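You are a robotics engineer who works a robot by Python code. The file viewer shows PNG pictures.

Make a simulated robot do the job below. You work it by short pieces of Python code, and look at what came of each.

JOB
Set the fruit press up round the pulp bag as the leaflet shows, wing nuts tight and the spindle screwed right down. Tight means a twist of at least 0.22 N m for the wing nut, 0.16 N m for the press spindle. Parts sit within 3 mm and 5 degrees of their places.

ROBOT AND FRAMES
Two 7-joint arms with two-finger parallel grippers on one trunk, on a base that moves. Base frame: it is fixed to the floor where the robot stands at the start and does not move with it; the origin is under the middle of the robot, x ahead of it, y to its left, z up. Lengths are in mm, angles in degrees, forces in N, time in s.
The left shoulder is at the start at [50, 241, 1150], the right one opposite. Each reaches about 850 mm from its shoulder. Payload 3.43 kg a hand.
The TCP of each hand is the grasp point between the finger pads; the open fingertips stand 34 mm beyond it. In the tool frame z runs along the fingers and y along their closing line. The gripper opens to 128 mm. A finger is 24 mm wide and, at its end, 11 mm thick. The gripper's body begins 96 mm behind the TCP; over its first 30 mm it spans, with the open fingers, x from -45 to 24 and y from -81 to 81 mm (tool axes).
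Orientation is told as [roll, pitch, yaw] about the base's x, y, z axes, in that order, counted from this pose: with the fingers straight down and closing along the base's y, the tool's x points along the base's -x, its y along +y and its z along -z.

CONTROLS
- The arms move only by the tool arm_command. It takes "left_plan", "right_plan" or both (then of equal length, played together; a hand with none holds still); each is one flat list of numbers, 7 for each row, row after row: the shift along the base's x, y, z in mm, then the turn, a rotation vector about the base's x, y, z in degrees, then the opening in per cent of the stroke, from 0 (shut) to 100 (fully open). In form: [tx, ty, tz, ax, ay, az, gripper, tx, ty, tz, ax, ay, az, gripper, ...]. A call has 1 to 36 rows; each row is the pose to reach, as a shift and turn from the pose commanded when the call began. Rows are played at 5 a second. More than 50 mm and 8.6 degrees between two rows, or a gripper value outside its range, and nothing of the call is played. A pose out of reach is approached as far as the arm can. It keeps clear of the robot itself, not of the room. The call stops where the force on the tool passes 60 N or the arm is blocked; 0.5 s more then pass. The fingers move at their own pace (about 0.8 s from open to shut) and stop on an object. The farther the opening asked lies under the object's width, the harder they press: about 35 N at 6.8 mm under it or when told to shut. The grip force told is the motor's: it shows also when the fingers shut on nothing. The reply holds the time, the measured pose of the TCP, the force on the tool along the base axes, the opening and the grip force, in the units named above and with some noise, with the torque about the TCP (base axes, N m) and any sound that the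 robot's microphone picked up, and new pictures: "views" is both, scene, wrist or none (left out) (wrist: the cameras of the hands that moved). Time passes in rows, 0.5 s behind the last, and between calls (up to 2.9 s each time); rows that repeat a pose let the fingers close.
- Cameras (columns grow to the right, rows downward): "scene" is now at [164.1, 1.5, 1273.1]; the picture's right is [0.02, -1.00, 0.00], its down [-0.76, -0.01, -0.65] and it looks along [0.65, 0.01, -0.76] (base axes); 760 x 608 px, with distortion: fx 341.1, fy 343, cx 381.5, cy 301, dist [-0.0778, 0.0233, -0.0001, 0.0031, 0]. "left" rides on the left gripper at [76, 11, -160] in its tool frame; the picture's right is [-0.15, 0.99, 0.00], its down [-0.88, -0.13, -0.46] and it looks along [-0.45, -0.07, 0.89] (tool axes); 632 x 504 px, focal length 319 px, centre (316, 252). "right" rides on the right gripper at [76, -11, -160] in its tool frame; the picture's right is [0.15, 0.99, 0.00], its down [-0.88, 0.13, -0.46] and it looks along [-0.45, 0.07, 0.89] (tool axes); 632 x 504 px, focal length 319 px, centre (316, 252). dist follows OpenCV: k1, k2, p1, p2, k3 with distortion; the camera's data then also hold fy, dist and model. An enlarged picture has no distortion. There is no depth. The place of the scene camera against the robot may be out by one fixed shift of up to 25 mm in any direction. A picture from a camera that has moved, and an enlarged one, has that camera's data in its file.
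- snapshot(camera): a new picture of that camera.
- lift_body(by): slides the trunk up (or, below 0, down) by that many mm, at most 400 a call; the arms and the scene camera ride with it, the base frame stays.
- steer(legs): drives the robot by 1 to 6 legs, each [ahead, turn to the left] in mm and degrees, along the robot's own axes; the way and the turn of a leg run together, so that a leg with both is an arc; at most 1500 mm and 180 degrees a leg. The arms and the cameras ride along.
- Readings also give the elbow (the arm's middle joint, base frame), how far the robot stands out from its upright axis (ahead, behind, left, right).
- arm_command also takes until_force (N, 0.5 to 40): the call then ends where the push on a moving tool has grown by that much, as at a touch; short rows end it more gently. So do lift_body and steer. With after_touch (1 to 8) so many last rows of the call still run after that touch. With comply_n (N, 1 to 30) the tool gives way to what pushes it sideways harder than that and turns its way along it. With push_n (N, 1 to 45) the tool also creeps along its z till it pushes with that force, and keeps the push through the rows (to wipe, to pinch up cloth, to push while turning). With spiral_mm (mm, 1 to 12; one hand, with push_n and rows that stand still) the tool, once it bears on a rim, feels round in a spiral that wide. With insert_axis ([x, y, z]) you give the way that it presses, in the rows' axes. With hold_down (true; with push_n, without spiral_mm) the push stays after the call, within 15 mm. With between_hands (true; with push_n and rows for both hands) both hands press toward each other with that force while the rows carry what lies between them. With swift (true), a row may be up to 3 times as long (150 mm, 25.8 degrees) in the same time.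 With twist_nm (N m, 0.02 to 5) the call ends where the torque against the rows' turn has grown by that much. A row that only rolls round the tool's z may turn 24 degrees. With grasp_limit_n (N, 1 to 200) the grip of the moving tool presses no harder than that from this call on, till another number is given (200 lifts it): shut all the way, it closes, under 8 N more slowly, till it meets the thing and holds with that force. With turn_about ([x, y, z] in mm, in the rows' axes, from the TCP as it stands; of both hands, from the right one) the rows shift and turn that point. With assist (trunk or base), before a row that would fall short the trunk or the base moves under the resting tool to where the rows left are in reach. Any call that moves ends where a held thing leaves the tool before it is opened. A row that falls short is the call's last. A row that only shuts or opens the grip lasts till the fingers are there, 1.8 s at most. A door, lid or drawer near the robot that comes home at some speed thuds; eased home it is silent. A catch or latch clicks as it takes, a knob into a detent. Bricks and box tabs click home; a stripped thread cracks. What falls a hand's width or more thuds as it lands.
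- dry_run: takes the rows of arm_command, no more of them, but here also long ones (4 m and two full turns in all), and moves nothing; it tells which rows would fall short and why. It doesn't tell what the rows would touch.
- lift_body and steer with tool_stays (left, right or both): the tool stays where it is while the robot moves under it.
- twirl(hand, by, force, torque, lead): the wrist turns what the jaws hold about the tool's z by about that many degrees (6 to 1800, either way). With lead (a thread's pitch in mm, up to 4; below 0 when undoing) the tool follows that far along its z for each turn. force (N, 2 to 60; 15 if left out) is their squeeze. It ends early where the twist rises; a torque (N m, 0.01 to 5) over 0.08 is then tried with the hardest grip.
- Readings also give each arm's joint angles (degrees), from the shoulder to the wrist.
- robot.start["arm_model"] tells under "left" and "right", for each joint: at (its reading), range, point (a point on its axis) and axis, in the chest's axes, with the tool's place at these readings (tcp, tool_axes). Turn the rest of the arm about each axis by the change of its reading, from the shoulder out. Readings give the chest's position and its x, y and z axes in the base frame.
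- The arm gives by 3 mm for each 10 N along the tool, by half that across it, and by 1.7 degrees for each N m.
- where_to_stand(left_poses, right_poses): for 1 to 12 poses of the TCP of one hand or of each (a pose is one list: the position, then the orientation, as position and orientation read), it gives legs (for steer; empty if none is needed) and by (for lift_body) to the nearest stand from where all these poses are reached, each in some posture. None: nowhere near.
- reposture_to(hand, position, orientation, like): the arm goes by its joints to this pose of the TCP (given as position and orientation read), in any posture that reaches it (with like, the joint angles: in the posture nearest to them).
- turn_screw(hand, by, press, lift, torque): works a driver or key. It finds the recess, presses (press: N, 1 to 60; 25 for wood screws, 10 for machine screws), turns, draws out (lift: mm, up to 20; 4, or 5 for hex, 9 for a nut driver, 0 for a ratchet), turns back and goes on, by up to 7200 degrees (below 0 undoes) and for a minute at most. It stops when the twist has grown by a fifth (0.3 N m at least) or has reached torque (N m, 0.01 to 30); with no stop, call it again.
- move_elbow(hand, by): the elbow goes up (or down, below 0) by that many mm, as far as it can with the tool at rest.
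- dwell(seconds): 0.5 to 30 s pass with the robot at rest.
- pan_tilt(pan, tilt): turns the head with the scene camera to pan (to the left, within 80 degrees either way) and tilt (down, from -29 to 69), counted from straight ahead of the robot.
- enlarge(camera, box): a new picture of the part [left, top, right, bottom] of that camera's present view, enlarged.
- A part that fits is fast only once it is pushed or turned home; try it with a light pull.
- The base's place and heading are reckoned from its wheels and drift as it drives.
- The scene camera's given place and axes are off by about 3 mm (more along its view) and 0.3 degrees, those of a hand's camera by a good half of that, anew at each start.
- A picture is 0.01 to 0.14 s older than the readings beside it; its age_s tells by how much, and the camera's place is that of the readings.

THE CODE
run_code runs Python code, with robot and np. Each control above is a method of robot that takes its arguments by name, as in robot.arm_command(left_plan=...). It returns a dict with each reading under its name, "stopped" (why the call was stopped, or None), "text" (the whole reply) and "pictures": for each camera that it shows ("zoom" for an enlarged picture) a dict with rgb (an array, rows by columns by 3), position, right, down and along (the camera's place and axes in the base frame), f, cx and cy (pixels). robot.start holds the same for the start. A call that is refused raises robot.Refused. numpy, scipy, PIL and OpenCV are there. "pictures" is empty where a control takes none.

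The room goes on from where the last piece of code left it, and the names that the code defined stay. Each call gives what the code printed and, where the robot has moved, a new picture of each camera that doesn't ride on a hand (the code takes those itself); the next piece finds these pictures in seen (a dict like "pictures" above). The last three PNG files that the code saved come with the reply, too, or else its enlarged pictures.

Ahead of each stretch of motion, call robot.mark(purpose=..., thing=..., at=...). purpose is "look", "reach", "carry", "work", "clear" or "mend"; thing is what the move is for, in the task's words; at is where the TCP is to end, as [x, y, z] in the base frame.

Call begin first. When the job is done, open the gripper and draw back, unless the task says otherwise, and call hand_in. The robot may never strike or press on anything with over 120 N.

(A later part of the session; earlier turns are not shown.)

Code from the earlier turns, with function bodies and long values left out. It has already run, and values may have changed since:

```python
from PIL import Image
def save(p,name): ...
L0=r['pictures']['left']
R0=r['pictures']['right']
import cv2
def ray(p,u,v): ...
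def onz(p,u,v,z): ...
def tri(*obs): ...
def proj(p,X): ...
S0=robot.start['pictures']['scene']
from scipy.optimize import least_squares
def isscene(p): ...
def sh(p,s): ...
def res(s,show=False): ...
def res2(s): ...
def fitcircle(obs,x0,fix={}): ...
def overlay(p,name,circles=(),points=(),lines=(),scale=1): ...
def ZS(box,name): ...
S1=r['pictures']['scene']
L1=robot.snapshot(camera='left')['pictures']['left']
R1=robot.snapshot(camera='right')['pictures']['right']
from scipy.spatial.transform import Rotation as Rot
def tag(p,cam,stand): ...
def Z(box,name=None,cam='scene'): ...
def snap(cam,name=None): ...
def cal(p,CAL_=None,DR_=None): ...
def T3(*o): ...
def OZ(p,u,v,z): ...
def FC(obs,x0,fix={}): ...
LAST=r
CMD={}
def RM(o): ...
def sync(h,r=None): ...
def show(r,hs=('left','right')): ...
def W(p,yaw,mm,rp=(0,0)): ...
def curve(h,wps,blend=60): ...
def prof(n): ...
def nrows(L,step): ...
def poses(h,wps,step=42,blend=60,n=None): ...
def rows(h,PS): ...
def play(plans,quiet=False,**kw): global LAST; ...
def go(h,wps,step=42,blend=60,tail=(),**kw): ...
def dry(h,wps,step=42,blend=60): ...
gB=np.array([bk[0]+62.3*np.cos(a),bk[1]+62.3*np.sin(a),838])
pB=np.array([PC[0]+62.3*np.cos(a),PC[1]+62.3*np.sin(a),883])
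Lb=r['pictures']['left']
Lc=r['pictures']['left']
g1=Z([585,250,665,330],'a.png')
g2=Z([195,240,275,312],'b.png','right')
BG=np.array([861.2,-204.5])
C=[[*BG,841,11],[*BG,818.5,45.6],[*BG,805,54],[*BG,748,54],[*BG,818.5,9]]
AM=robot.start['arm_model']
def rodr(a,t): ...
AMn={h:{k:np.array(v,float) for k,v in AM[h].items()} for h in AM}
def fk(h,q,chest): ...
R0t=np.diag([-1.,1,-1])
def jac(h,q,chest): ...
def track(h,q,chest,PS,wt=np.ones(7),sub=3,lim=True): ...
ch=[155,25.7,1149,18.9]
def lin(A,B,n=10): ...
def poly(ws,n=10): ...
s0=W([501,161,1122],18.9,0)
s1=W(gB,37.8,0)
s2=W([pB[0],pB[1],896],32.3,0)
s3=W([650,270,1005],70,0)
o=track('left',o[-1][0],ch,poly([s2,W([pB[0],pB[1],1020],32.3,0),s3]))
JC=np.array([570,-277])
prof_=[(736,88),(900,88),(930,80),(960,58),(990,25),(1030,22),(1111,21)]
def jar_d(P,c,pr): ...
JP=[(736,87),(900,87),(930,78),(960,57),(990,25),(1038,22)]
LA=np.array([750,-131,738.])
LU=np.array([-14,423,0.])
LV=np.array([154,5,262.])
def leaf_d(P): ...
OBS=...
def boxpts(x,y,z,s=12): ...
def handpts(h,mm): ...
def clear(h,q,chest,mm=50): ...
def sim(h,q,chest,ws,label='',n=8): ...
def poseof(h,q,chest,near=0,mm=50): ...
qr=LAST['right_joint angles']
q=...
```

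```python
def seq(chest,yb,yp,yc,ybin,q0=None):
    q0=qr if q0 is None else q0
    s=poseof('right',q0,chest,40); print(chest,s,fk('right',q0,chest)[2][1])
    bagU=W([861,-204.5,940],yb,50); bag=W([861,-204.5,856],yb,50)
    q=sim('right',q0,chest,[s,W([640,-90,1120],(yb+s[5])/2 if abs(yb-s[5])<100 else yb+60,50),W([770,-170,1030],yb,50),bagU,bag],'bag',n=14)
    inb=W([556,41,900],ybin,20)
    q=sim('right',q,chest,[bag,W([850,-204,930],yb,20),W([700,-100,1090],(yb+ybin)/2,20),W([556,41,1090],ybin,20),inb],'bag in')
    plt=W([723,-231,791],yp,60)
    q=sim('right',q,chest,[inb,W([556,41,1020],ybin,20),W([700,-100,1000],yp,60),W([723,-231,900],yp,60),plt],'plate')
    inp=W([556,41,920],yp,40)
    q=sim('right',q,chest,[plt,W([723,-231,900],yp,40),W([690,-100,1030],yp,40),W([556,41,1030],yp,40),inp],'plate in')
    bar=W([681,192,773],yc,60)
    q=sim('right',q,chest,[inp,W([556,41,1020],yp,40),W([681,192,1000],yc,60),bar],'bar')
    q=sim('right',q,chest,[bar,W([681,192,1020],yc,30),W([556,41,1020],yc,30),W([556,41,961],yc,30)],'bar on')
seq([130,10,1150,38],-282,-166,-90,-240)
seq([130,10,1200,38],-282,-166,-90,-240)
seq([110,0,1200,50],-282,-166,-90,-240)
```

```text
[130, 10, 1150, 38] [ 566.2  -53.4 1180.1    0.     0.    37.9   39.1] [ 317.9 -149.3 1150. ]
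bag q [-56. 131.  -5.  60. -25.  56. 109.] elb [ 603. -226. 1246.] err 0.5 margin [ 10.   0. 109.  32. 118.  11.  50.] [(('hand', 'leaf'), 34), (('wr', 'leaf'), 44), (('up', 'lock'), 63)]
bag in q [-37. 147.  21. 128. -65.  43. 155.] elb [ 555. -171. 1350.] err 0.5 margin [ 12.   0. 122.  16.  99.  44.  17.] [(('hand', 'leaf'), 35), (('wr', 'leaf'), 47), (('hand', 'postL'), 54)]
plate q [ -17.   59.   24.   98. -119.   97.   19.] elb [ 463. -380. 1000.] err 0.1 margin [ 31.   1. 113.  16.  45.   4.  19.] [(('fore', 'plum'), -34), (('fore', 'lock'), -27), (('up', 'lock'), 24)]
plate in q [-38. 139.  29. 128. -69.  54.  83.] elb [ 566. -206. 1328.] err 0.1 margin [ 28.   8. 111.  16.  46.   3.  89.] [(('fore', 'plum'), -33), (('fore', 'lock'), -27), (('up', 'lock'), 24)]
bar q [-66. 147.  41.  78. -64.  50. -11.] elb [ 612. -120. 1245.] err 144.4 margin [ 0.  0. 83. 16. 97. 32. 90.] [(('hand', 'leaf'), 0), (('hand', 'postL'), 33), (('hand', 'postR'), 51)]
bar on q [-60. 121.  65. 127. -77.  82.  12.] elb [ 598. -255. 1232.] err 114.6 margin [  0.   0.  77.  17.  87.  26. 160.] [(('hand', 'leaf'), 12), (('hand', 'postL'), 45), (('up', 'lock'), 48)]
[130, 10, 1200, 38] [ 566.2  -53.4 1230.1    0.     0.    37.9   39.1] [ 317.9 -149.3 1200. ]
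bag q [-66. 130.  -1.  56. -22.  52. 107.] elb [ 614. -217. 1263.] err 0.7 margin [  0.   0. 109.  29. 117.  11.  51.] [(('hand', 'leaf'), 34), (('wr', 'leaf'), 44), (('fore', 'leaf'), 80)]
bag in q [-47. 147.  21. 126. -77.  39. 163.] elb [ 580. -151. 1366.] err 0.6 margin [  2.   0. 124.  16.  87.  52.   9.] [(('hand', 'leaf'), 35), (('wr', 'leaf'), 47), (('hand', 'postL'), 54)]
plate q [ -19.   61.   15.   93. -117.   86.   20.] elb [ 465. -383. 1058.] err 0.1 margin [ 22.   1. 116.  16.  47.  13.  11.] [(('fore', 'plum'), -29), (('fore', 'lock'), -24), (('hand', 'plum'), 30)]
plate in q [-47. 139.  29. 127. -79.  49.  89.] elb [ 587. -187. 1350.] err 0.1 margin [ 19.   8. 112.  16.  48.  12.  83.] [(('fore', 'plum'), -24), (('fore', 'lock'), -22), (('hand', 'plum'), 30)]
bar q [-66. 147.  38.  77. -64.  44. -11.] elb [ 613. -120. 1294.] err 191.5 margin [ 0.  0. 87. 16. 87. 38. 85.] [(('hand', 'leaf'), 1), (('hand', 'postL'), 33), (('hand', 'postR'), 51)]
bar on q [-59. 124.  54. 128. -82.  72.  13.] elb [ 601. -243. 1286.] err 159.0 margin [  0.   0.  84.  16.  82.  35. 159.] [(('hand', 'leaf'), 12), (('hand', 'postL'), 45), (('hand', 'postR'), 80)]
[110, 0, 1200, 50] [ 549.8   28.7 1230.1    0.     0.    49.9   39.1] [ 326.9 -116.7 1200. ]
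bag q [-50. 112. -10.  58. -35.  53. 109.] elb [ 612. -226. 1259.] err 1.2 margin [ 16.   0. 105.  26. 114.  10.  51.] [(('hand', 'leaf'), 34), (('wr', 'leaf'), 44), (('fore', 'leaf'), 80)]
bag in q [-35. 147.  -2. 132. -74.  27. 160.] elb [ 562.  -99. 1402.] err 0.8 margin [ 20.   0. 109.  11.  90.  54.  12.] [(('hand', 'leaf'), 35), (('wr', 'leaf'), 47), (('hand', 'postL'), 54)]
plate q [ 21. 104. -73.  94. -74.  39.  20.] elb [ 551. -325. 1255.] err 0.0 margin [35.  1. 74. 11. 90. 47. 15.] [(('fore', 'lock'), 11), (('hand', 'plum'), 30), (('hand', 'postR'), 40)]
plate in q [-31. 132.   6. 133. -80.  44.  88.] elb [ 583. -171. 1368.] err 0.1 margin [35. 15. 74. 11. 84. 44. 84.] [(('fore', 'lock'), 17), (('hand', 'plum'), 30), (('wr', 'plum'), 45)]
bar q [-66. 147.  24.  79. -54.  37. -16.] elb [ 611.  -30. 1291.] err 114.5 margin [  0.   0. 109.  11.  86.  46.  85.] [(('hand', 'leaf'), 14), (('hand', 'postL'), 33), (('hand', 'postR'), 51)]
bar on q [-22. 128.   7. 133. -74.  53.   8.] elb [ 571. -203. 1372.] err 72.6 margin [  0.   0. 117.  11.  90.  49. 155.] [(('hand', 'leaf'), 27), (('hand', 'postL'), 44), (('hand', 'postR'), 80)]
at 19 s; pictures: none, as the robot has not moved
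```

```python
def ik(h,w,chest,like,wl=None):
    Rt=RM(w[3:6]).as_matrix()@R0t; rg=AMn[h]['range']; like=np.array(like,float)
    wl=np.ones(7) if wl is None else np.array(wl,float)
    def rs(q):
        x,R,P,A=fk(h,q,chest); return np.r_[x-w[:3],Rot.from_matrix(Rt@R.T).as_rotvec()*300,(q-like)*0.03*wl]
    f=least_squares(rs,np.clip(like,rg[:,0]+1,rg[:,1]-1),bounds=(rg[:,0],rg[:,1])); return f.x,np.linalg.norm(f.fun[:6])
def seq1(chest,q0,yb,yp,ybin,near):
    s=poseof('right',q0,chest,near)
    bagU=W([861,-204.5,940],yb,50); bag=W([861,-204.5,856],yb,50)
    q=sim('right',q0,chest,[s,W([770,-170,1030],yb,50),bagU,bag],'bag',n=10)
    inb=W([556,41,900],ybin,20)
    q=sim('right',q,chest,[bag,W([850,-204,930],yb,20),W([700,-100,1060],(yb+ybin)/2,20),W([556,41,1060],ybin,20),inb],'bag in')
    plt=W([723,-231,791],yp,60)
    q=sim('right',q,chest,[inb,W([556,41,1020],ybin,20),W([700,-100,1000],yp,60),W([723,-231,900],yp,60),plt],'plate')
    inp=W([556,41,920],yp,40)
    q=sim('right',q,chest,[plt,W([723,-231,900],yp,40),W([690,-100,1030],yp,40),W([556,41,1030],yp,40),inp],'plate in')
    return q
for cz in (1150,1200):
  chest=[155,26,cz,18.9]
  for q1,q2 in ((130,30),(140,5),(145,-10)):
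    q0,e=ik('right',W([660,-130,cz-20],80,50),chest,[q1,q2,30,70,30,70,30],[3,3,.1,.1,.1,.1,.1]); print('==',cz,np.round(q0),e,fk('right',q0,chest)[2][3])
    seq1(chest,q0,80,170,120,80)
```

```text
== 1150 [115. -23.  84.  79.  69. 115.  58.] 61.935442187912486 [ 498.1   -2.9 1274.8]
bag q [84. -0. 89. 42. 95. 86. 77.] elb [ 578. -105. 1116.] err 28.0 margin [58.  0. 58. 40. 69.  5. 95.] [(('hand', 'leaf'), 34), (('wr', 'leaf'), 44), (('up', 'lock'), 76)]
bag in q [ 35. -23.  -2. 118.  93. 115.  35.] elb [411. -12. 928.] err 312.8 margin [75.  0. 58. 26. 69.  0. 96.] [(('hand', 'lock'), -10), (('hand', 'plum'), 27), (('hand', 'leaf'), 35)]
plate q [ 57. -17.  69.  89. 122.  99. -35.] elb [500. -33. 992.] err 293.6 margin [ 96.   0.  78.  26.  42.   0. 133.] [(('fore', 'postR'), -6), (('hand', 'plum'), 13), (('up', 'postR'), 15)]
plate in q [ 39. -23.  -2. 117.  88. 115. -19.] elb [426.  -7. 942.] err 307.3 margin [ 91.   0.  79.  27.  43.   0. 132.] [(('hand', 'lock'), -7), (('fore', 'postR'), 0), (('hand', 'plum'), 13)]
== 1150 [115. -23.  84.  79.  69. 115.  58.] 61.93546050912493 [ 498.1   -2.9 1274.8]
bag q [84. -0. 89. 42. 95. 86. 77.] elb [ 578. -105. 1116.] err 28.0 margin [58.  0. 58. 40. 69.  5. 95.] [(('hand', 'leaf'), 34), (('wr', 'leaf'), 44), (('up', 'lock'), 76)]
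bag in q [ 35. -23.  -2. 118.  93. 115.  35.] elb [411. -12. 928.] err 312.8 margin [75.  0. 58. 26. 69.  0. 96.] [(('hand', 'lock'), -10), (('hand', 'plum'), 27), (('hand', 'leaf'), 35)]
plate q [ 57. -17.  69.  89. 122.  99. -35.] elb [500. -33. 992.] err 293.6 margin [ 96.   0.  78.  26.  42.   0. 133.] [(('fore', 'postR'), -6), (('hand', 'plum'), 13), (('up', 'postR'), 15)]
plate in q [ 39. -23.  -2. 117.  88. 115. -19.] elb [426.  -7. 942.] err 307.3 margin [ 91.   0.  79.  27.  43.   0. 132.] [(('hand', 'lock'), -7), (('fore', 'postR'), 0), (('hand', 'plum'), 13)]
== 1150 [115. -23.  84.  79.  69. 115.  58.] 61.93547190924245 [ 498.1   -2.9 1274.9]
bag q [84. -0. 89. 42. 95. 86. 77.] elb [ 578. -105. 1116.] err 28.0 margin [58.  0. 58. 40. 69.  5. 95.] [(('hand', 'leaf'), 34), (('wr', 'leaf'), 44), (('up', 'lock'), 76)]
bag in q [ 35. -23.  -2. 118.  93. 115.  35.] elb [411. -12. 928.] err 312.8 margin [75.  0. 58. 26. 69.  0. 96.] [(('hand', 'lock'), -10), (('hand', 'plum'), 26), (('hand', 'leaf'), 35)]
plate q [ 57. -17.  69.  89. 122.  99. -35.] elb [500. -33. 992.] err 293.6 margin [ 96.   0.  78.  26.  42.   0. 133.] [(('fore', 'postR'), -6), (('hand', 'plum'), 13), (('up', 'postR'), 15)]
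plate in q [ 39. -23.  -2. 117.  88. 115. -19.] elb [426.  -7. 942.] err 307.3 margin [ 91.   0.  79.  27.  43.   0. 132.] [(('hand', 'lock'), -7), (('fore', 'postR'), 0), (('hand', 'plum'), 13)]
== 1200 [115. -23.  84.  79.  69. 115.  58.] 61.93544218840471 [ 498.1   -2.9 1324.8]
bag q [ 78.   2.  88.  37. 100.  82.  79.] elb [ 577. -117. 1136.] err 30.0 margin [59.  0. 59. 35. 64.  6. 93.] [(('hand', 'leaf'), 34), (('wr', 'leaf'), 44), (('up', 'lock'), 71)]
bag in q [ 21. -23.  -2. 118. 122. 115.  52.] elb [357. -31. 942.] err 302.3 margin [82.  0. 60. 25. 42.  0. 94.] [(('hand', 'lock'), 13), (('hand', 'leaf'), 35), (('hand', 'postR'), 41)]
plate q [ 49. -15.  65.  85. 130.  96. -30.] elb [ 483.  -51. 1008.] err 266.1 margin [ 89.   0.  82.  25.  34.   0. 119.] [(('hand', 'plum'), 13), (('fore', 'postR'), 15), (('up', 'postR'), 32)]
plate in q [ 25. -23.  -2. 119. 115. 115.  -3.] elb [374. -25. 951.] err 294.1 margin [ 91.   0.  83.  25.  35.   0. 137.] [(('hand', 'plum'), 13), (('hand', 'lock'), 17), (('fore', 'postR'), 18)]
== 1200 [115. -23.  84.  79.  69. 115.  58.] 61.93546050882038 [ 498.1   -2.9 1324.8]
bag q [ 78.   2.  88.  37. 100.  82.  79.] elb [ 577. -117. 1136.] err 30.0 margin [59.  0. 59. 35. 64.  6. 93.] [(('hand', 'leaf'), 34), (('wr', 'leaf'), 44), (('up', 'lock'), 71)]
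bag in q [ 21. -23.  -2. 118. 122. 115.  52.] elb [357. -31. 942.] err 302.3 margin [82.  0. 60. 25. 42.  0. 94.] [(('hand', 'lock'), 13), (('hand', 'leaf'), 35), (('hand', 'postR'), 41)]
plate q [ 49. -15.  65.  85. 130.  96. -30.] elb [ 483.  -51. 1008.] err 266.1 margin [ 89.   0.  82.  25.  34.   0. 119.] [(('hand', 'plum'), 13), (('fore', 'postR'), 15), (('up', 'postR'), 32)]
plate in q [ 25. -23.  -2. 119. 115. 115.  -3.] elb [374. -25. 951.] err 294.1 margin [ 91.   0.  83.  25.  35.   0. 137.] [(('hand', 'plum'), 13), (('hand', 'lock'), 17), (('fore', 'postR'), 18)]
== 1200 [115. -23.  84.  79.  69. 115.  58.] 61.93547191251871 [ 498.1   -2.9 1324.9]
bag q [ 78.   2.  88.  37. 100.  82.  79.] elb [ 577. -117. 1136.] err 30.0 margin [59.  0. 59. 35. 64.  6. 93.] [(('hand', 'leaf'), 34), (('wr', 'leaf'), 44), (('up', 'lock'), 71)]
bag in q [ 21. -23.  -2. 118. 122. 115.  52.] elb [357. -31. 942.] err 302.3 margin [82.  0. 60. 25. 42.  0. 94.] [(('hand', 'lock'), 13), (('hand', 'leaf'), 35), (('hand', 'postR'), 41)]
plate q [ 49. -15.  65.  85. 130.  96. -30.] elb [ 483.  -51. 1008.] err 266.1 margin [ 89.   0.  82.  25.  34.   0. 119.] [(('hand', 'plum'), 13), (('fore', 'postR'), 15), (('up', 'postR'), 32)]
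plate in q [ 25. -23.  -2. 119. 115. 115.  -3.] elb [374. -25. 951.] err 294.1 margin [ 91.   0.  83.  25.  35.   0. 137.] [(('hand', 'plum'), 13), (('hand', 'lock'), 17), (('fore', 'postR'), 18)]
at 19 s; pictures: none, as the robot has not moved
```

```python
rng=np.random.default_rng(0)
def scan(h,w,chest,n=60):
    rg=AMn[h]['range']; out=[]
    for i in range(n):
        q,e=ik(h,w,chest,rng.uniform(rg[:,0],rg[:,1]),np.ones(7)*0.1)
        if e<1: out.append(q)
    out.sort(key=lambda q:(q[1]>90,q[0])); res=[]
    for q in out:
        if all(np.abs(q-k).max()>8 for k in res): res.append(q)
    return res
chest=[155,26,1190,18.9]
for w in (W([620,-110,1090],80,50),W([723,-231,791],170,60),W([861,-204.5,856],80,50)):
    print(w)
    for q in scan('right',w,chest,40): print(np.round(q),np.round(fk('right',q,chest)[2][3]),clear('right',q,chest)[:2])
```

```text
[ 620.  -110.  1090.     0.     0.    80.    39.1]
[  89.   58.  -62.  112.  100. -115.   -5.] [ 533. -367. 1196.] [(54, 'up', 'lock'), (60, 'fore', 'lock')]
[  97.   60.  -72.  112.  103. -110.   -6.] [ 526. -374. 1217.] [(74, 'up', 'lock'), (81, 'fore', 'lock')]
[114.  61. -93. 112. -72. 102. 172.] [ 512. -382. 1258.] [(103, 'hand', 'postR'), (108, 'up', 'lock')]
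[ 155.   46. -147.  112.  -53.   76.  159.] [ 454. -353. 1386.] [(103, 'hand', 'postR'), (129, 'hand', 'lock')]
[-59. 120.  79. 112. 110. -99.  -9.] [ 505. -383. 1274.] [(103, 'hand', 'postR'), (120, 'up', 'lock')]
[-40. 124.  54. 112. -63.  88. 166.] [ 483. -378. 1326.] [(103, 'hand', 'postR'), (129, 'hand', 'lock')]
[-31. 129.  42. 112. -58.  82. 163.] [ 468. -367. 1359.] [(103, 'hand', 'postR'), (129, 'hand', 'lock')]
[-25. 134.  34. 112. -53.  76. 159.] [ 455. -354. 1384.] [(103, 'hand', 'postR'), (129, 'hand', 'lock')]
[-20. 142.  23. 112. -46.  70. 153.] [ 436. -329. 1418.] [(103, 'hand', 'postR'), (129, 'hand', 'lock')]
[ 723.  -231.   791.     0.     0.   170.    46.9]
[  22.   40.   -9.   86.   41. -103. -147.] [ 446. -335.  974.] [(-61, 'fore', 'plum'), (-52, 'fore', 'lock')]
[  30.   54.  -32.   86. -121.   91.   44.] [ 463. -383. 1034.] [(-31, 'fore', 'plum'), (-25, 'fore', 'lock')]
[ 30.   2.  33.  86. 164. 112.  -8.] [ 449. -150.  932.] [(-12, 'fore', 'plum'), (13, 'hand', 'plum')]
[  31.    1.   34.   86.  -17. -112.  172.] [ 450. -148.  932.] [(-11, 'fore', 'plum'), (13, 'hand', 'plum')]
[  37.   -7.   46.   86.  -32. -108.  162.] [ 462. -101.  953.] [(13, 'hand', 'plum'), (15, 'fore', 'plum')]
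[ 41. -10.  52.  86. 142. 105. -23.] [469. -82. 966.] [(13, 'hand', 'plum'), (17, 'fore', 'postR')]
[ 50. -15.  65.  86. -51. -97. 149.] [ 486.  -48. 1002.] [(10, 'fore', 'postR'), (13, 'hand', 'plum')]
[  52.   64.  -68.   86. -105.   77.   49.] [ 486. -401. 1101.] [(-9, 'fore', 'lock'), (-6, 'fore', 'plum')]
[ 61. -19.  81.  86. 117.  87. -37.] [ 505.  -25. 1049.] [(13, 'hand', 'plum'), (37, 'fore', 'postR')]
[ 63. -19.  84.  86. -65. -86. 142.] [ 509.  -22. 1058.] [(13, 'hand', 'plum'), (40, 'wr', 'plum')]
[ 73.  65. -97.  86. -96.  67.  51.] [ 502. -398. 1144.] [(-5, 'fore', 'lock'), (10, 'fore', 'plum')]
[ 86. -15. 114.  86.  93.  64. -43.] [ 545.  -27. 1158.] [(13, 'hand', 'plum'), (40, 'wr', 'plum')]
[  87.   63. -116.   86.  -89.   61.   52.] [ 513. -391. 1172.] [(-4, 'fore', 'lock'), (13, 'hand', 'plum')]
[ 87. -15. 117.  86. -89. -62. 137.] [ 548.  -30. 1166.] [(13, 'hand', 'plum'), (40, 'wr', 'plum')]
[  88.   63. -117.   86.   91.  -61. -128.] [ 514. -390. 1174.] [(-4, 'fore', 'lock'), (13, 'hand', 'plum')]
[ 91. -12. 123.  86.  86.  57. -43.] [ 555.  -40. 1187.] [(13, 'hand', 'plum'), (40, 'wr', 'plum')]
[  96.   60. -131.   86.  -83.   55.   51.] [ 523. -380. 1196.] [(-4, 'fore', 'lock'), (13, 'hand', 'plum')]
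[ 100.   58. -137.   86.  100.  -53. -129.] [ 528. -373. 1206.] [(-3, 'fore', 'lock'), (13, 'hand', 'plum')]
[ 106.   55. -147.   86.  -74.   48.   49.] [ 536. -359. 1225.] [(1, 'fore', 'lock'), (13, 'hand', 'plum')]
[106.   2. 147.  86.  57.  38. -34.] [ 574. -109. 1258.] [(13, 'hand', 'plum'), (40, 'wr', 'plum')]
[ 106.    2.  147.   86. -122.  -38.  146.] [ 574. -109. 1258.] [(13, 'hand', 'plum'), (40, 'wr', 'plum')]
[ -66.  140.   10.   86.  132.  -34. -143.] [ 558. -300. 1269.] [(13, 'hand', 'plum'), (19, 'fore', 'lock')]
[-66. 141.   8.  86. -46.  33.  36.] [ 560. -295. 1271.] [(13, 'hand', 'plum'), (20, 'fore', 'lock')]
[-65. 147.   1.  86. -31.  29.  26.] [ 566. -266. 1281.] [(13, 'hand', 'plum'), (28, 'fore', 'lock')]
[ 861.  -204.5  856.     0.     0.    80.    39.1]
[ 61.  13.  25.  39. -16. -99. -87.] [ 563. -172. 1063.] [(18, 'up', 'lock'), (25, 'fore', 'lock')]
[ 62.  30. -27.  39.  38. -96. -70.] [ 563. -246. 1077.] [(-55, 'up', 'lock'), (-48, 'fore', 'lock')]
[ 64.   9.  39.  39. -31. -97. -92.] [ 566. -152. 1071.] [(34, 'hand', 'leaf'), (37, 'up', 'lock')]
[ 65.  34. -41.  39.  51. -93. -67.] [ 565. -259. 1090.] [(-68, 'up', 'lock'), (-61, 'fore', 'lock')]
[ 71.  38. -63.  39.  69. -87. -63.] [ 569. -273. 1114.] [(-54, 'up', 'lock'), (-47, 'fore', 'lock')]
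[  74.   39.  -72.   38. -104.   85.  117.] [ 571. -275. 1124.] [(-44, 'up', 'lock'), (-37, 'fore', 'lock')]
[ 77.   2.  81.  38. 106.  85.  79.] [ 575. -116. 1121.] [(34, 'hand', 'leaf'), (44, 'wr', 'leaf')]
[80.  1. 91. 38. 95. 82. 78.] [ 578. -114. 1137.] [(34, 'hand', 'leaf'), (44, 'wr', 'leaf')]
[ 82.  39. -96.  38. -85.  78. 118.] [ 575. -276. 1152.] [(-16, 'up', 'lock'), (-11, 'fore', 'lock')]
[  84.   39. -101.   39.   99.  -77.  -62.] [ 576. -275. 1158.] [(-10, 'up', 'lock'), (-6, 'fore', 'lock')]
[ 86.   3. 110.  38.  77.  75.  79.] [ 582. -118. 1164.] [(34, 'hand', 'leaf'), (44, 'wr', 'leaf')]
[  87.   38. -110.   39.  106.  -74.  -63.] [ 578. -272. 1168.] [(0, 'up', 'lock'), (4, 'fore', 'lock')]
[  87.   38. -111.   38.  -73.   74.  117.] [ 578. -272. 1169.] [(1, 'up', 'lock'), (5, 'fore', 'lock')]
[  89.    3.  116.   39. -110.  -73. -100.] [ 584. -121. 1173.] [(34, 'hand', 'leaf'), (44, 'wr', 'leaf')]
[ 91.   5. 126.  38.  59.  70.  81.] [ 586. -129. 1186.] [(34, 'hand', 'leaf'), (44, 'wr', 'leaf')]
[ 97.  11. 147.  38.  36.  64.  87.] [ 589. -153. 1208.] [(34, 'hand', 'leaf'), (44, 'wr', 'leaf')]
at 19 s; pictures: none, as the robot has not moved
```

```python
ql=LAST['left_joint angles']
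def toworld(chest,p): return rodr([0,0,1],np.radians(chest[3]))@np.array([p[0],p[1],0])+[chest[0],chest[1],p[2]]
chA=[155,26,1150,18.9]
def seqL(chest,yb,yp,yc,ybin,park=(370,230,1110),pyaw=80):
    s=poseof('left',ql,chA,70)
    q0=sim('left',ql,chA,[s,W(toworld(chA,park),18.9+pyaw,50)],'park')
    s=poseof('left',q0,chest,60); print(chest,s,fk('left',q0,chest)[2][1])
    bagU=W([861,-204.5,940],yb,50); bag=W([861,-204.5,856],yb,50)
    q=sim('left',q0,chest,[s,W([740,-110,1060],yb,50),W([830,-204,1000],yb,50),bagU,bag],'bag',n=8)
    inb=W([556,41,900],ybin,20)
    q=sim('left',q,chest,[bag,W([850,-204,930],yb,20),W([700,-100,1060],(yb+ybin)/2,20),W([556,41,1060],ybin,20),inb],'bag in')
    plt=W([723,-231,791],yp,60)
    q=sim('left',q,chest,[inb,W([556,41,1020],ybin,20),W([700,-100,1000],yp,60),W([723,-231,900],yp,60),plt],'plate')
    inp=W([556,41,920],(yp+yc)/2,40)
    q=sim('left',q,chest,[plt,W([723,-231,900],yp,40),W([690,-100,1030],yp,40),W([556,41,1030],(yp+yc)/2,40),inp],'plate in')
    bar=W([681,192,773],yc,60)
    q=sim('left',q,chest,[inp,W([556,41,1020],(yp+yc)/2,40),W([681,192,1000],yc,60),bar],'bar')
    q=sim('left',q,chest,[bar,W([681,192,1020],yc,30),W([556,41,1020],yc,30),W([556,41,961],yc,30)],'bar on')
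seqL([160,-310,1150,-22],75,190,91,120)
seqL([160,-270,1150,-28],75,190,91,120)
```

```text
park q [125.  53. -94. 112. -61. 104. -38.] elb [ 207.  547. 1265.] err 0.2 margin [ 45.  42.  49.  32.  90.  11. 101.] [(('hand', 'postL'), 142), (('hand', 'leaf'), 191), (('wr', 'postL'), 224)]
[160, -310, 1150, -22] [ 589.2 -235.4 1110.     0.     0.    58.    39.1] [ 296.7 -105.2 1150. ]
bag q [  90.   34. -105.   47.  -80.   79.  -72.] elb [ 604.  -58. 1145.] err 0.2 margin [ 46.  57.  42.  34.  84.  10. 100.] [(('hand', 'lock'), 31), (('hand', 'leaf'), 33), (('wr', 'leaf'), 44)]
bag in q [ 100.  115. -100.  129.  -94.   92.  -23.] elb [ 304.  204. 1127.] err 38.9 margin [ 42.  32.  42.  15.  70.   0. 101.] [(('hand', 'leaf'), 35), (('wr', 'leaf'), 47), (('hand', 'postL'), 54)]
plate q [ 80.  49. -97.  90. -97.  75.  74.] elb [ 578.   20. 1108.] err 0.1 margin [62. 32. 49. 15. 67.  1. 98.] [(('hand', 'plum'), 29), (('hand', 'postR'), 40), (('wr', 'plum'), 40)]
plate in q [100. 114. -96. 129. -91.  95.  -3.] elb [ 305.  205. 1128.] err 3.8 margin [61. 33. 50. 15. 68.  0. 98.] [(('hand', 'plum'), 29), (('wr', 'plum'), 45), (('hand', 'postR'), 47)]
bar q [  88.   94. -115.   76.  -83.   63.  -87.] elb [ 411.  183. 1142.] err 0.1 margin [64. 33. 32. 15. 69.  1. 85.] [(('hand', 'leaf'), 17), (('hand', 'postL'), 41), (('hand', 'postR'), 57)]
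bar on q [104. 113. -90. 128. -86. 104. -51.] elb [ 314.  204. 1125.] err 0.2 margin [62. 34. 36. 16. 68.  1. 86.] [(('hand', 'leaf'), 33), (('hand', 'postL'), 43), (('fore', 'postL'), 80)]
park q [125.  53. -94. 112. -61. 104. -38.] elb [ 207.  547. 1265.] err 0.2 margin [ 45.  42.  49.  32.  90.  11. 101.] [(('hand', 'postL'), 142), (('hand', 'leaf'), 191), (('wr', 'postL'), 224)]
[160, -270, 1150, -28] [ 594.7 -240.6 1110.     0.     0.    52.    39.1] [ 317.3  -80.6 1150. ]
bag q [  91.   41. -106.   55.  -80.   78.  -65.] elb [ 624.  -29. 1150.] err 0.1 margin [ 46.  64.  41.  33.  84.   9. 107.] [(('hand', 'lock'), 32), (('hand', 'leaf'), 33), (('wr', 'leaf'), 44)]
bag in q [ 95. 121. -96. 135. -93.  90. -17.] elb [ 322.  230. 1136.] err 40.5 margin [ 42.  26.  41.   8.  71.   0. 108.] [(('hand', 'leaf'), 35), (('wr', 'leaf'), 47), (('hand', 'postL'), 54)]
plate q [  74.   53.  -90.   93. -101.   78.   79.] elb [ 600.   35. 1093.] err 0.1 margin [69. 26. 54.  8. 63.  2. 92.] [(('hand', 'plum'), 29), (('hand', 'postR'), 40), (('wr', 'plum'), 40)]
plate in q [ 97. 121. -93. 136. -90.  94.   3.] elb [ 323.  230. 1133.] err 0.5 margin [68. 26. 54.  8. 64.  0. 92.] [(('hand', 'plum'), 29), (('wr', 'plum'), 45), (('hand', 'postR'), 47)]
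bar q [  92.  104. -118.   85.  -88.   64.  -80.] elb [ 411.  215. 1139.] err 0.1 margin [68. 26. 29.  9. 71.  2. 92.] [(('hand', 'leaf'), 17), (('hand', 'postL'), 41), (('hand', 'postR'), 57)]
bar on q [101. 119. -86. 135. -84. 103. -45.] elb [ 332.  229. 1127.] err 0.2 margin [66. 28. 35.  9. 70.  1. 92.] [(('hand', 'leaf'), 33), (('hand', 'postL'), 43), (('hand', 'postR'), 80)]
at 19 s; pictures: none, as the robot has not moved
```

```python
def seqC(chest,q0,yw,ypost,zt=1060,trips=2):
    s=poseof('right',q0,chest,60); print('==',chest,s,fk('right',q0,chest)[2][1])
    q=q0; cur=s
    jobs=[([880,-545,783],[551.7,141.4,985]),([914,-520,780],[560,-60,985]),([841,-495,783],[551.7,141.4,985]),([907,-447,783],[560,-60,985]),([930,-484,890],[556,41,1070])]
    for A,B in jobs[:trips]:
        via=[W([730,-130,zt],(yw+ypost)/2,40),W([800,-380,zt-30],yw,40),W([A[0]-20,A[1],A[2]+130],yw,40)]
        q=sim('right',q,chest,[cur]+([W([cur[0],cur[1],zt],ypost,40)] if cur is not s else [])+via+[W(A,yw,40)],'pick',n=6)
        q=sim('right',q,chest,[W(A,yw,40)]+via[::-1]+[W([B[0],B[1],zt],ypost,40),W(B,ypost,40)],'put ',n=6); cur=W(B,ypost,40)
seqC([160,-340,1190,70],qr,-90,-30,trips=3)
seqC([160,-400,1190,90],qr,-90,-30,trips=3)
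```

```text
== [160, -340, 1190, 70] [ 563.5 -162.6 1220.1    0.     0.    69.9   39.1] [ 403.8 -375.5 1190. ]
pick q [  71.  111. -124.   66.  -55.   48.  -81.] elb [ 649. -565. 1210.] err 0.0 margin [55. 14. 23. 32. 95. 12. 51.] [(('hand', 'apple'), 57), (('fore', 'apple'), 73), (('hand', 'lock'), 82)]
put  q [-66. 147.  59.  66. -64.  78. -46.] elb [ 634. -193. 1290.] err 77.2 margin [ 0.  0. 29. 36. 92. 25. 93.] [(('hand', 'postL'), 51), (('hand', 'apple'), 57), (('up', 'lock'), 72)]
pick q [ -50.   59.   52.   56. -105.   77.  -77.] elb [ 625. -567. 1086.] err 72.7 margin [ 0.  0. 54. 36. 58.  0. 95.] [(('fore', 'apple'), -7), (('up', 'apple'), -1), (('hand', 'postL'), 55)]
put  q [-66. 118.  67. 117. -81.  84. -27.] elb [ 704. -322. 1249.] err 4.5 margin [ 0. 28. 54. 27. 58.  0. 97.] [(('fore', 'apple'), 3), (('up', 'apple'), 11), (('hand', 'postR'), 16)]
pick q [ -56.   46.   59.   83. -112.   82.  -64.] elb [ 568. -610. 1069.] err 7.6 margin [  0.  27.  54.  27.  52.   0. 108.] [(('fore', 'apple'), -23), (('hand', 'postR'), 16), (('hand', 'apple'), 18)]
put  q [-66. 147.  59.  66. -64.  78. -46.] elb [ 634. -193. 1290.] err 77.2 margin [  0.   0.  54.  36.  53.   0. 109.] [(('fore', 'apple'), -14), (('hand', 'apple'), 18), (('up', 'apple'), 50)]
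== [160, -400, 1190, 90] [ 478.5  -95.3 1220.1    0.     0.    89.9   39.1] [ 401.2 -350.  1190. ]
pick q [ -55.   32.   84.   62. -122.   88.  -85.] elb [ 580. -556. 1043.] err 89.1 margin [ 0. 33. 42. 29. 42.  0. 55.] [(('fore', 'apple'), -42), (('up', 'apple'), -2), (('up', 'lock'), 10)]
put  q [-66. 131.  56.  73. -70.  80. -42.] elb [ 623. -147. 1268.] err 32.5 margin [ 0. 16. 42. 35. 43.  0. 89.] [(('fore', 'apple'), -35), (('up', 'apple'), 6), (('hand', 'postL'), 15)]
pick q [ -53.   40.   81.   51. -121.   85.  -85.] elb [ 616. -528. 1053.] err 39.4 margin [ 0. 14. 42. 35. 43.  0. 87.] [(('fore', 'apple'), -39), (('up', 'apple'), -35), (('hand', 'postL'), 16)]
put  q [-66.  92.  72. 122. -86.  94. -26.] elb [ 710. -319. 1197.] err 32.5 margin [ 0. 52. 42. 22. 44.  0. 89.] [(('fore', 'apple'), -31), (('up', 'apple'), -27), (('hand', 'postR'), 16)]
pick q [ -55.   25.   80.   80. -122.   90.  -72.] elb [ 550. -571. 1030.] err 32.5 margin [  0.  47.  42.  23.  42.   0. 100.] [(('fore', 'apple'), -54), (('up', 'apple'), 15), (('hand', 'postR'), 16)]
put  q [-66. 131.  56.  73. -70.  80. -42.] elb [ 623. -147. 1268.] err 32.5 margin [  0.  16.  42.  35.  43.   0. 101.] [(('fore', 'apple'), -47), (('up', 'apple'), 15), (('hand', 'postL'), 15)]
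at 19 s; pictures: none, as the robot has not moved
```

```python
print('drawers',OZ(R0,2,100,0),OZ(R0,58,285,0),OZ(S0,735,372,0),OZ(S0,760,400,0))
print('left cabinet',OZ(S0,20,470,0),OZ(S1,105,410,0),T3((S0,20,470),(S1,105,410)))
xs=np.arange(-700,1300,2.5); ys=np.arange(-1500,1300,2.5)
X,Y=np.meshgrid(xs[::-1],ys[::-1],indexing='ij'); M=np.zeros(X.shape+(3,),np.uint8)
for p in (S0,S1,L0,L1,Lb,Lc,R1,R0):
    c=cal(p); D=np.stack([X,Y,0*X],-1)-c['position']; zz=D@c['along']
    u=c['cx']+c['f']*(D@c['right'])/zz; v=c['cy']+c['f']*(D@c['down'])/zz
    H,Wd=p['rgb'].shape[:2]; ok=(zz>0)&(u>=0)&(u<Wd-1)&(v>=0)&(v<(540 if p['cam']=='scene' else 290))
    M[ok]=p['rgb'][v[ok].astype(int),u[ok].astype(int)]
for x,y in ((0,0),(156,24),(125,-333)): cv2.circle(M,(int((1300-y)/2.5),int((1300-x)/2.5)),6,(0,255,0),2)
Image.fromarray(M).save('a.png')
for chest in ([125,-333,1200,62],[150,-333,1230,62]):
    qn,e=ik('right',W(toworld(chest,(370,-230,chest[2]-40)),chest[3]-60,50),chest,[125,53,-94,112,-61,104,-80]); print(qn,e)
    seqC(chest,qn,-90,-30,trips=5)
```

```text
drawers [  430.6 -1510.1     0. ] [ 1270.8 -1486.9     0. ] [  834.9 -1523.3     0. ] [  707.1 -1539.      0. ]
left cabinet [ 421.3 1319.9    0. ] [ 401.4 1306.4    0. ] (array([ 387.4, 1157.8,  155. ]), [0.7798190197579382, 0.7798190197577609])
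[127.1  52.7 -96.9 111.7 -60.5 102.6 -59. ] 0.005380363135903452
== [125, -333, 1200, 62] [ 501.8 -114.3 1160.     0.     0.     2.    39.1] [ 361.4 -402.1 1200. ]
pick q [ 143.  112. -147.   51. -100.   74.  -78.] elb [ 594. -584. 1105.] err 1.7 margin [27. 31.  0. 34. 57.  4. 94.] [(('fore', 'apple'), 4), (('up', 'apple'), 33), (('hand', 'apple'), 57)]
put  q [  99.   13. -107.   47.  -74.   85.  -57.] elb [ 550. -159. 1241.] err 0.2 margin [34. 31.  8. 40. 58.  4. 96.] [(('fore', 'apple'), 16), (('hand', 'postL'), 16), (('up', 'apple'), 46)]
pick q [  80.   81. -147.   36.  -27.   56.  -94.] elb [ 657. -495. 1173.] err 92.0 margin [37. 34.  0. 34. 60.  3. 78.] [(('hand', 'postL'), 16), (('fore', 'apple'), 51), (('up', 'apple'), 62)]
put  q [ 98.  54. -96. 107. -86.  89. -36.] elb [ 665. -342. 1224.] err 0.2 margin [62. 39.  0. 37. 68.  8. 85.] [(('hand', 'postR'), 16), (('fore', 'apple'), 69), (('up', 'lock'), 69)]
pick q [ 114.  107. -139.   71.  -88.   63.  -62.] elb [ 595. -602. 1154.] err 0.1 margin [ 56.  30.   8.  37.  67.   8. 110.] [(('hand', 'postR'), 16), (('hand', 'apple'), 18), (('fore', 'apple'), 20)]
put  q [ 94.  14. -95.  47. -85.  90. -56.] elb [ 554. -159. 1219.] err 0.2 margin [ 59.  30.  16.  40.  67.   8. 111.] [(('hand', 'postL'), 16), (('hand', 'apple'), 18), (('fore', 'apple'), 27)]
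pick q [  84.   82. -135.   46.  -50.   55.  -76.] elb [ 657. -494. 1180.] err 0.2 margin [61. 35. 12. 40. 69.  8. 96.] [(('hand', 'postL'), 16), (('up', 'lock'), 62), (('hand', 'tube'), 63)]
put  q [100.  54. -99. 107. -85.  88. -36.] elb [ 665. -342. 1231.] err 0.3 margin [ 58.  42.  14.  37.  68.   8. 101.] [(('hand', 'postR'), 16), (('hand', 'tube'), 65), (('up', 'lock'), 73)]
pick q [ 100.   91. -119.   45.  -76.   76.  -76.] elb [ 641. -536. 1192.] err 0.2 margin [57. 43. 28. 37. 62.  7. 96.] [(('hand', 'postR'), 16), (('up', 'lock'), 75), (('fore', 'lock'), 83)]
put  q [106.  35. -96.  79. -78.  96. -43.] elb [ 623. -250. 1272.] err 0.2 margin [56. 43. 33. 46. 61.  7. 98.] [(('hand', 'postR'), 74), (('up', 'lock'), 77), (('hand', 'postL'), 92)]
[127.1  52.7 -96.9 111.7 -60.5 102.6 -59. ] 0.005380363279507236
== [150, -333, 1230, 62] [ 526.8 -114.3 1190.     0.     0.     2.    39.1] [ 386.4 -402.1 1230. ]
pick q [ 139.  117. -147.   57. -102.   71.  -75.] elb [ 602. -597. 1121.] err 0.1 margin [31. 26.  0. 33. 59.  8. 97.] [(('fore', 'apple'), 20), (('up', 'apple'), 49), (('hand', 'apple'), 57)]
put  q [  96.   13. -107.   51.  -75.   82.  -52.] elb [ 574. -156. 1259.] err 0.2 margin [37. 26.  7. 40. 59.  8. 99.] [(('hand', 'postL'), 16), (('fore', 'apple'), 32), (('hand', 'apple'), 57)]
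pick q [ 157.  113. -147.   46. -102.   72.  -79.] elb [ 630. -563. 1123.] err 77.4 margin [13. 33.  0. 40. 61.  7. 93.] [(('hand', 'postL'), 16), (('fore', 'apple'), 31), (('up', 'apple'), 32)]
put  q [ 120.   45. -130.  110.  -75.   67.  -33.] elb [ 667. -318. 1333.] err 8.9 margin [11. 29.  0. 34. 49.  0. 94.] [(('fore', 'apple'), 6), (('up', 'apple'), 12), (('hand', 'postR'), 16)]
pick q [ 146.  129. -138.   75. -121.   83.  -66.] elb [ 563. -599. 1066.] err 2.4 margin [ 21.  18.   9.  34.  43.   0. 106.] [(('fore', 'apple'), -30), (('hand', 'postR'), 16), (('hand', 'apple'), 18)]
put  q [ 102.   10. -121.   51.  -62.   76.  -54.] elb [ 564. -153. 1283.] err 0.4 margin [ 25.  18.  11.  40.  44.   0. 107.] [(('fore', 'apple'), -19), (('hand', 'postL'), 16), (('hand', 'apple'), 18)]
pick q [ 170.  125. -147.   54. -130.   85.  -73.] elb [ 611. -536. 1062.] err 36.9 margin [ 0. 22.  0. 40. 34.  0. 99.] [(('fore', 'apple'), -31), (('up', 'apple'), -25), (('hand', 'postL'), 16)]
put  q [ 120.   45. -131.  110.  -75.   66.  -34.] elb [ 666. -317. 1336.] err 14.3 margin [  0.  23.   0.  34.  35.   0. 101.] [(('fore', 'apple'), -26), (('up', 'apple'), -24), (('hand', 'postR'), 16)]
pick q [ 148.  105. -146.   55. -101.   84.  -71.] elb [ 643. -564. 1163.] err 3.0 margin [ 19.  34.   1.  34.  51.   0. 101.] [(('hand', 'postR'), 16), (('up', 'apple'), 56), (('fore', 'apple'), 63)]
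put  q [ 119.   29. -121.   84.  -63.   79.  -43.] elb [ 624. -247. 1356.] err 0.2 margin [ 26.  35.   9.  40.  52.   0. 102.] [(('up', 'apple'), 60), (('fore', 'apple'), 67), (('hand', 'postR'), 74)]
at 19 s; pictures: a.png
```

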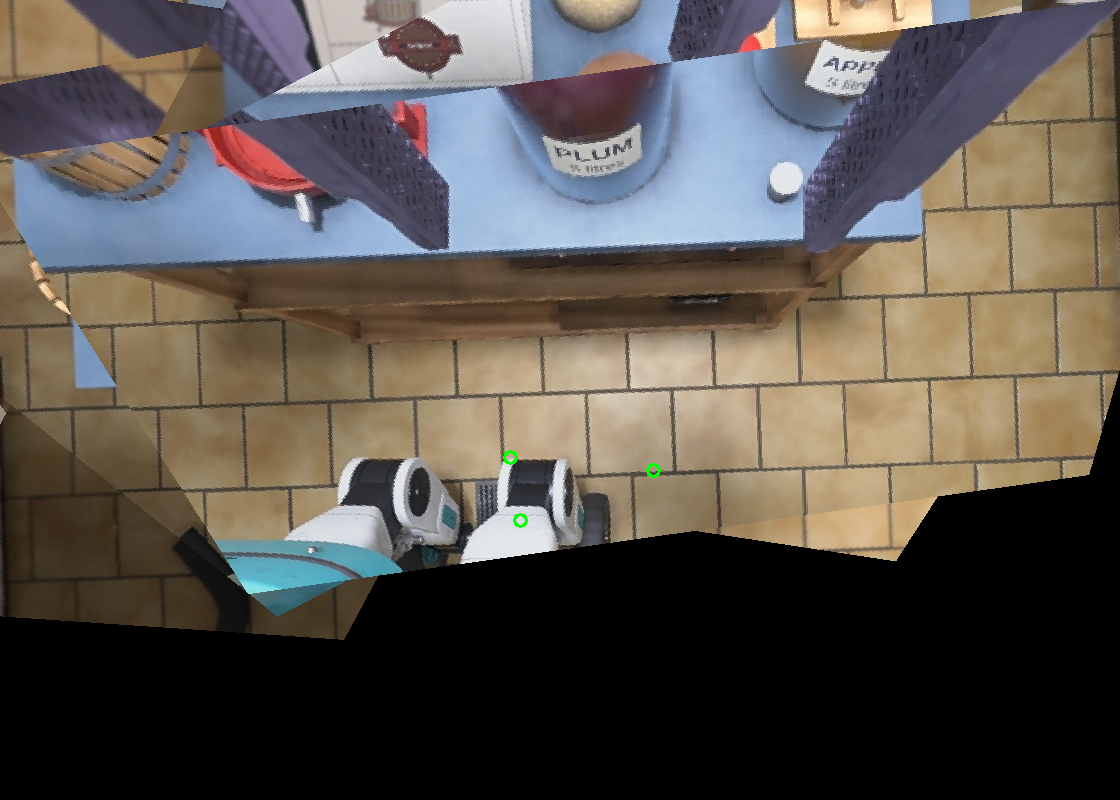

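```python
import time
tt=np.linspace(0,1,10)[:,None]
def armclear(P):
    Q=np.vstack([P[1]+tt*(P[3]-P[1]),P[3]+tt*(P[5]-P[3])]); rad=np.r_[np.full(10,55),np.full(10,48)]
    return min((OBS['lock'](Q)-rad).min(),1e9),(OBS['apple'](Q)-rad).min()
JOBS=[([880,-545,783],[551.7,141.4,995]),([914,-520,780],[560,-60,995]),([841,-495,783],[551.7,141.4,985]),([907,-447,783],[560,-60,985]),([930,-484,890],[556,41,1070])]
def evalC(chest,yw,ypost,like,zt=1050):
    q,e=ik('right',W([620,-100,1080],ypost,50),chest,like)
    cur=W([620,-100,1080],ypost,50); lo=ap=1e9; err=e; jump=0
    for A,B in JOBS:
        via=[W([740,-150,zt],(yw+ypost)/2,40),W([810,-380,zt-30],yw,40),W([A[0]-10,A[1],A[2]+130],yw,40)]
        ws=[cur,W([cur[0],cur[1],zt],ypost,40)]+via+[W(A,yw,40)]+via[::-1]+[W([B[0],B[1],zt],ypost,40),W(B,ypost,40)]
        o=track('right',q,chest,poly(ws,3)); q=o[-1][0]; cur=ws[-1]
        for k in o:
            a,b=armclear(k[1]); lo=min(lo,a); ap=min(ap,b); err=max(err,k[2])
    return round(lo),round(ap),round(err,1)
t0=time.time()
for bx in (125,165):
  for hd in (35,45,55):
    for sy in (-370,-400):
      for cz in (1150,1185):
        off=rodr([0,0,1],np.radians(hd))@[50,-241,0]
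        ch_=[bx,sy-off[1],cz,hd]
        print(bx,hd,sy,cz,'S.x',round(bx+off[0]),'by',round(ch_[1]),[evalC(ch_,yw,yp,[100,40,-95,90,-80,100,-40]) for yw,yp in ((-90,-30),(-90,-90))])
  print(time.time()-t0)
```

```text
125 35 -370 1150 S.x 304 by -201 [(-32, -7, np.float64(1249.4)), (-42, -7, np.float64(1414.5))]
125 35 -370 1185 S.x 304 by -201 [(-61, 3, np.float64(1260.3)), (-62, 3, np.float64(1407.3))]
125 35 -400 1150 S.x 304 by -231 [(-55, -13, np.float64(1243.3)), (-55, -12, np.float64(1410.3))]
125 35 -400 1185 S.x 304 by -231 [(-18, -3, np.float64(1262.0)), (-23, -3, np.float64(1420.7))]
125 45 -370 1150 S.x 331 by -235 [(-41, 7, np.float64(1265.5)), (-40, 8, np.float64(1204.7))]
125 45 -370 1185 S.x 331 by -235 [(-43, 18, np.float64(1266.8)), (-40, 19, np.float64(1250.3))]
125 45 -400 1150 S.x 331 by -265 [(43, 2, np.float64(0.3)), (49, 3, np.float64(0.2))]
125 45 -400 1185 S.x 331 by -265 [(65, 13, np.float64(7.4)), (71, 13, np.float64(7.4))]
125 55 -370 1150 S.x 351 by -273 [(31, -8, np.float64(0.3)), (37, -11, np.float64(0.2))]
125 55 -370 1185 S.x 351 by -273 [(53, 14, np.float64(0.3)), (57, 12, np.float64(0.3))]
125 55 -400 1150 S.x 351 by -303 [(35, 4, np.float64(0.2)), (40, 2, np.float64(0.2))]
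125 55 -400 1185 S.x 351 by -303 [(58, 24, np.float64(0.2)), (61, 23, np.float64(0.1))]
7.348753929138184
165 35 -370 1150 S.x 344 by -201 [(37, 3, np.float64(0.3)), (44, 5, np.float64(0.2))]
165 35 -370 1185 S.x 344 by -201 [(-52, 19, np.float64(1206.5)), (-49, 20, np.float64(1196.0))]
165 35 -400 1150 S.x 344 by -231 [(42, 2, np.float64(0.2)), (49, 4, np.float64(0.2))]
165 35 -400 1185 S.x 344 by -231 [(61, 14, np.float64(0.2)), (65, 15, np.float64(0.2))]
165 45 -370 1150 S.x 371 by -235 [(28, 8, np.float64(0.2)), (34, 7, np.float64(0.2))]
165 45 -370 1185 S.x 371 by -235 [(49, 28, np.float64(0.2)), (55, 28, np.float64(0.2))]
165 45 -400 1150 S.x 371 by -265 [(30, 16, np.float64(0.2)), (36, 15, np.float64(0.2))]
165 45 -400 1185 S.x 371 by -265 [(50, 33, np.float64(0.2)), (56, 33, np.float64(0.2))]
165 55 -370 1150 S.x 391 by -273 [(16, -6, np.float64(0.2)), (21, -10, np.float64(1.2))]
165 55 -370 1185 S.x 391 by -273 [(40, 13, np.float64(0.2)), (45, 8, np.float64(0.2))]
165 55 -400 1150 S.x 391 by -303 [(21, 8, np.float64(0.2)), (26, 5, np.float64(0.1))]
165 55 -400 1185 S.x 391 by -303 [(43, 26, np.float64(0.2)), (47, 22, np.float64(0.2))]
12.553005695343018
at 19 s; pictures: none, as the robot has not moved
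```

```python
robot.mark(purpose='reach',thing='pulp bag',at=[861,-204.5,856])
r=robot.lift_body(by=45); LAST=r; sync('left');sync('right'); show(r)
def chestnow():
    a=LAST['chest axes'][0]; return [*LAST['chest position'],float(np.degrees(np.arctan2(a[1],a[0])))]
def qnow(h): return np.array(LAST[h+'_joint angles'],float)
def cur(h): c=CMD[h]; return np.array([*c['p'],*c['o'],c['g']])
def check(h,wp,**kw):
    sim(h,qnow(h),chestnow(),[cur(h)]+list(poses(h,wp,**kw)),'sim',n=1); dry(h,wp,**kw)
wp=[W(toworld(chestnow(),(345,420,1188)),124,50)]
check('left',wp)
```

```text
left p [649.5, 272.2, 1051.1] o [0.0, -0.1, 70.1] F [0.2, -0.4, -1.1] T [-0.04, 0.05, -0.01] w 60.4 gf 0.0 
   q [105.5, 13.4, -98.9, 65.8, -74.3, 91.5, -77.3] elb [386.1, 414.0, 1272.7]
right p [545.9, -176.1, 1224.0] o [0.2, 0.0, 18.8] F [0.2, -0.3, -0.2] T [0.0, 0.03, -0.01] w 128.0 gf 0.0 
   q [-6.0, 121.7, 42.7, 111.4, -46.0, 105.7, -138.0] elb [395.0, -415.9, 1368.1]
t 20.0 chest [154.3, 25.6, 1193.6] stopped: None
  > stops so far: 1
sim q [ 149.   74. -114.  102.  -68.  115.  -45.] elb [  85.  567. 1276.] err 14.9 margin [21. 38. 33. 40. 90.  0. 96.] [(('hand', 'postL'), 155), (('hand', 'leaf'), 188), (('wr', 'postL'), 257)]
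14 rows: every row is in reach
at 20 s; pictures: scene
```

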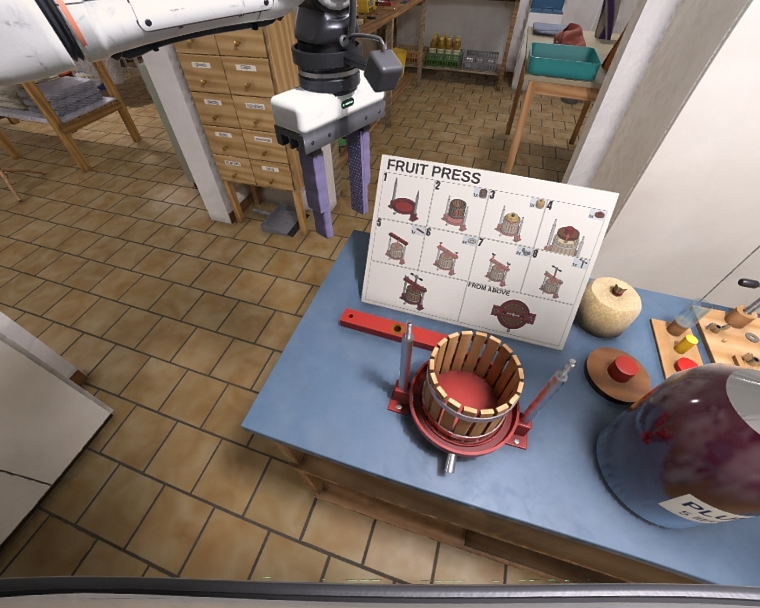

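```python
bd=Z([695,270,760,380],'a.png'); bd_r=Z([60,165,170,253],'b.png','right')
wp=[W(toworld(chestnow(),(350,340,1178)),122,50)]
check('left',wp)
r=go('left',wp)
```

```text
sim q [132.  68. -97. 109. -63. 114. -31.] elb [ 127.  568. 1282.] err 0.2 margin [38. 39. 48. 35. 90.  1. 97.] [(('hand', 'postL'), 154), (('hand', 'leaf'), 189), (('wr', 'postL'), 257)]
12 rows: every row is in reach
left p [374.3, 460.4, 1177.0] o [-0.1, 0.2, 121.6] F [0.5, 0.7, 0.4] T [-0.03, 0.02, -0.02] w 50.3 gf 0.1 
   q [130.2, 68.7, -94.8, 110.0, -63.7, 114.9, -30.6] elb [129.1, 569.4, 1275.3]
t 22.9 chest [155.0, 26.2, 1195.7] stopped: None
  > left joints allow a turn about the tool's z of: [140.0, -210.0]
  > stops so far: 1
at 23 s; pictures: scene, a.png, b.png
```

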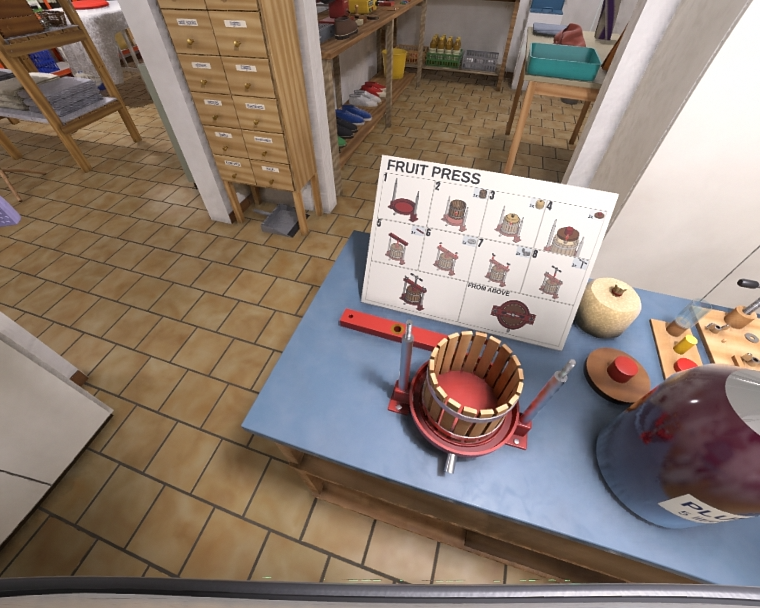

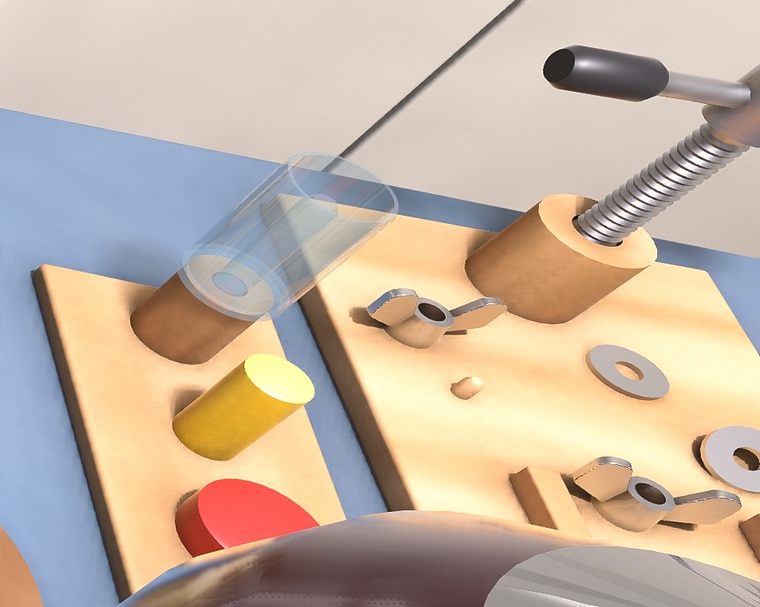

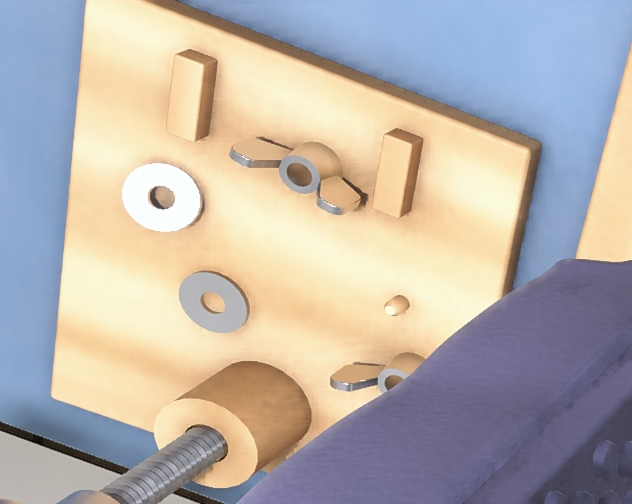

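```python
robot.mark(purpose='reach',thing='pulp bag',at=[861,-204.5,856])
r=robot.steer(legs=[[-95,-107],[315,0],[66,58]]); LAST=r; sync('left');sync('right'); show(r); print(r['robot x, y, heading'], r['stands out'])
STAND=2
L2=snap('left','a.png')
```

```text
left p [613.6, -177.7, 1176.3] o [-0.1, 0.1, 73.1] F [0.3, -0.5, 0.1] T [0.0, 0.01, 0.02] w 50.3 gf 0.1 
   q [130.0, 68.7, -94.6, 110.0, -63.7, 114.9, -30.1] elb [535.8, 78.2, 1276.7]
right p [245.7, -725.5, 1225.5] o [0.0, 0.0, -30.3] F [0.0, -0.2, 0.2] T [-0.01, 0.0, -0.03] w 128.0 gf 0.0 
   q [-6.0, 121.6, 42.6, 111.6, -46.1, 105.6, -138.0] elb [-37.9, -768.2, 1367.4]
t 32.4 chest [141.3, -296.4, 1195.3] stopped: None
  > stops so far: 1
[146.2, -296.2, -30.2] [418.0, 280.0, 586.0, 571.0]
at 32 s; pictures: scene, a.png
```

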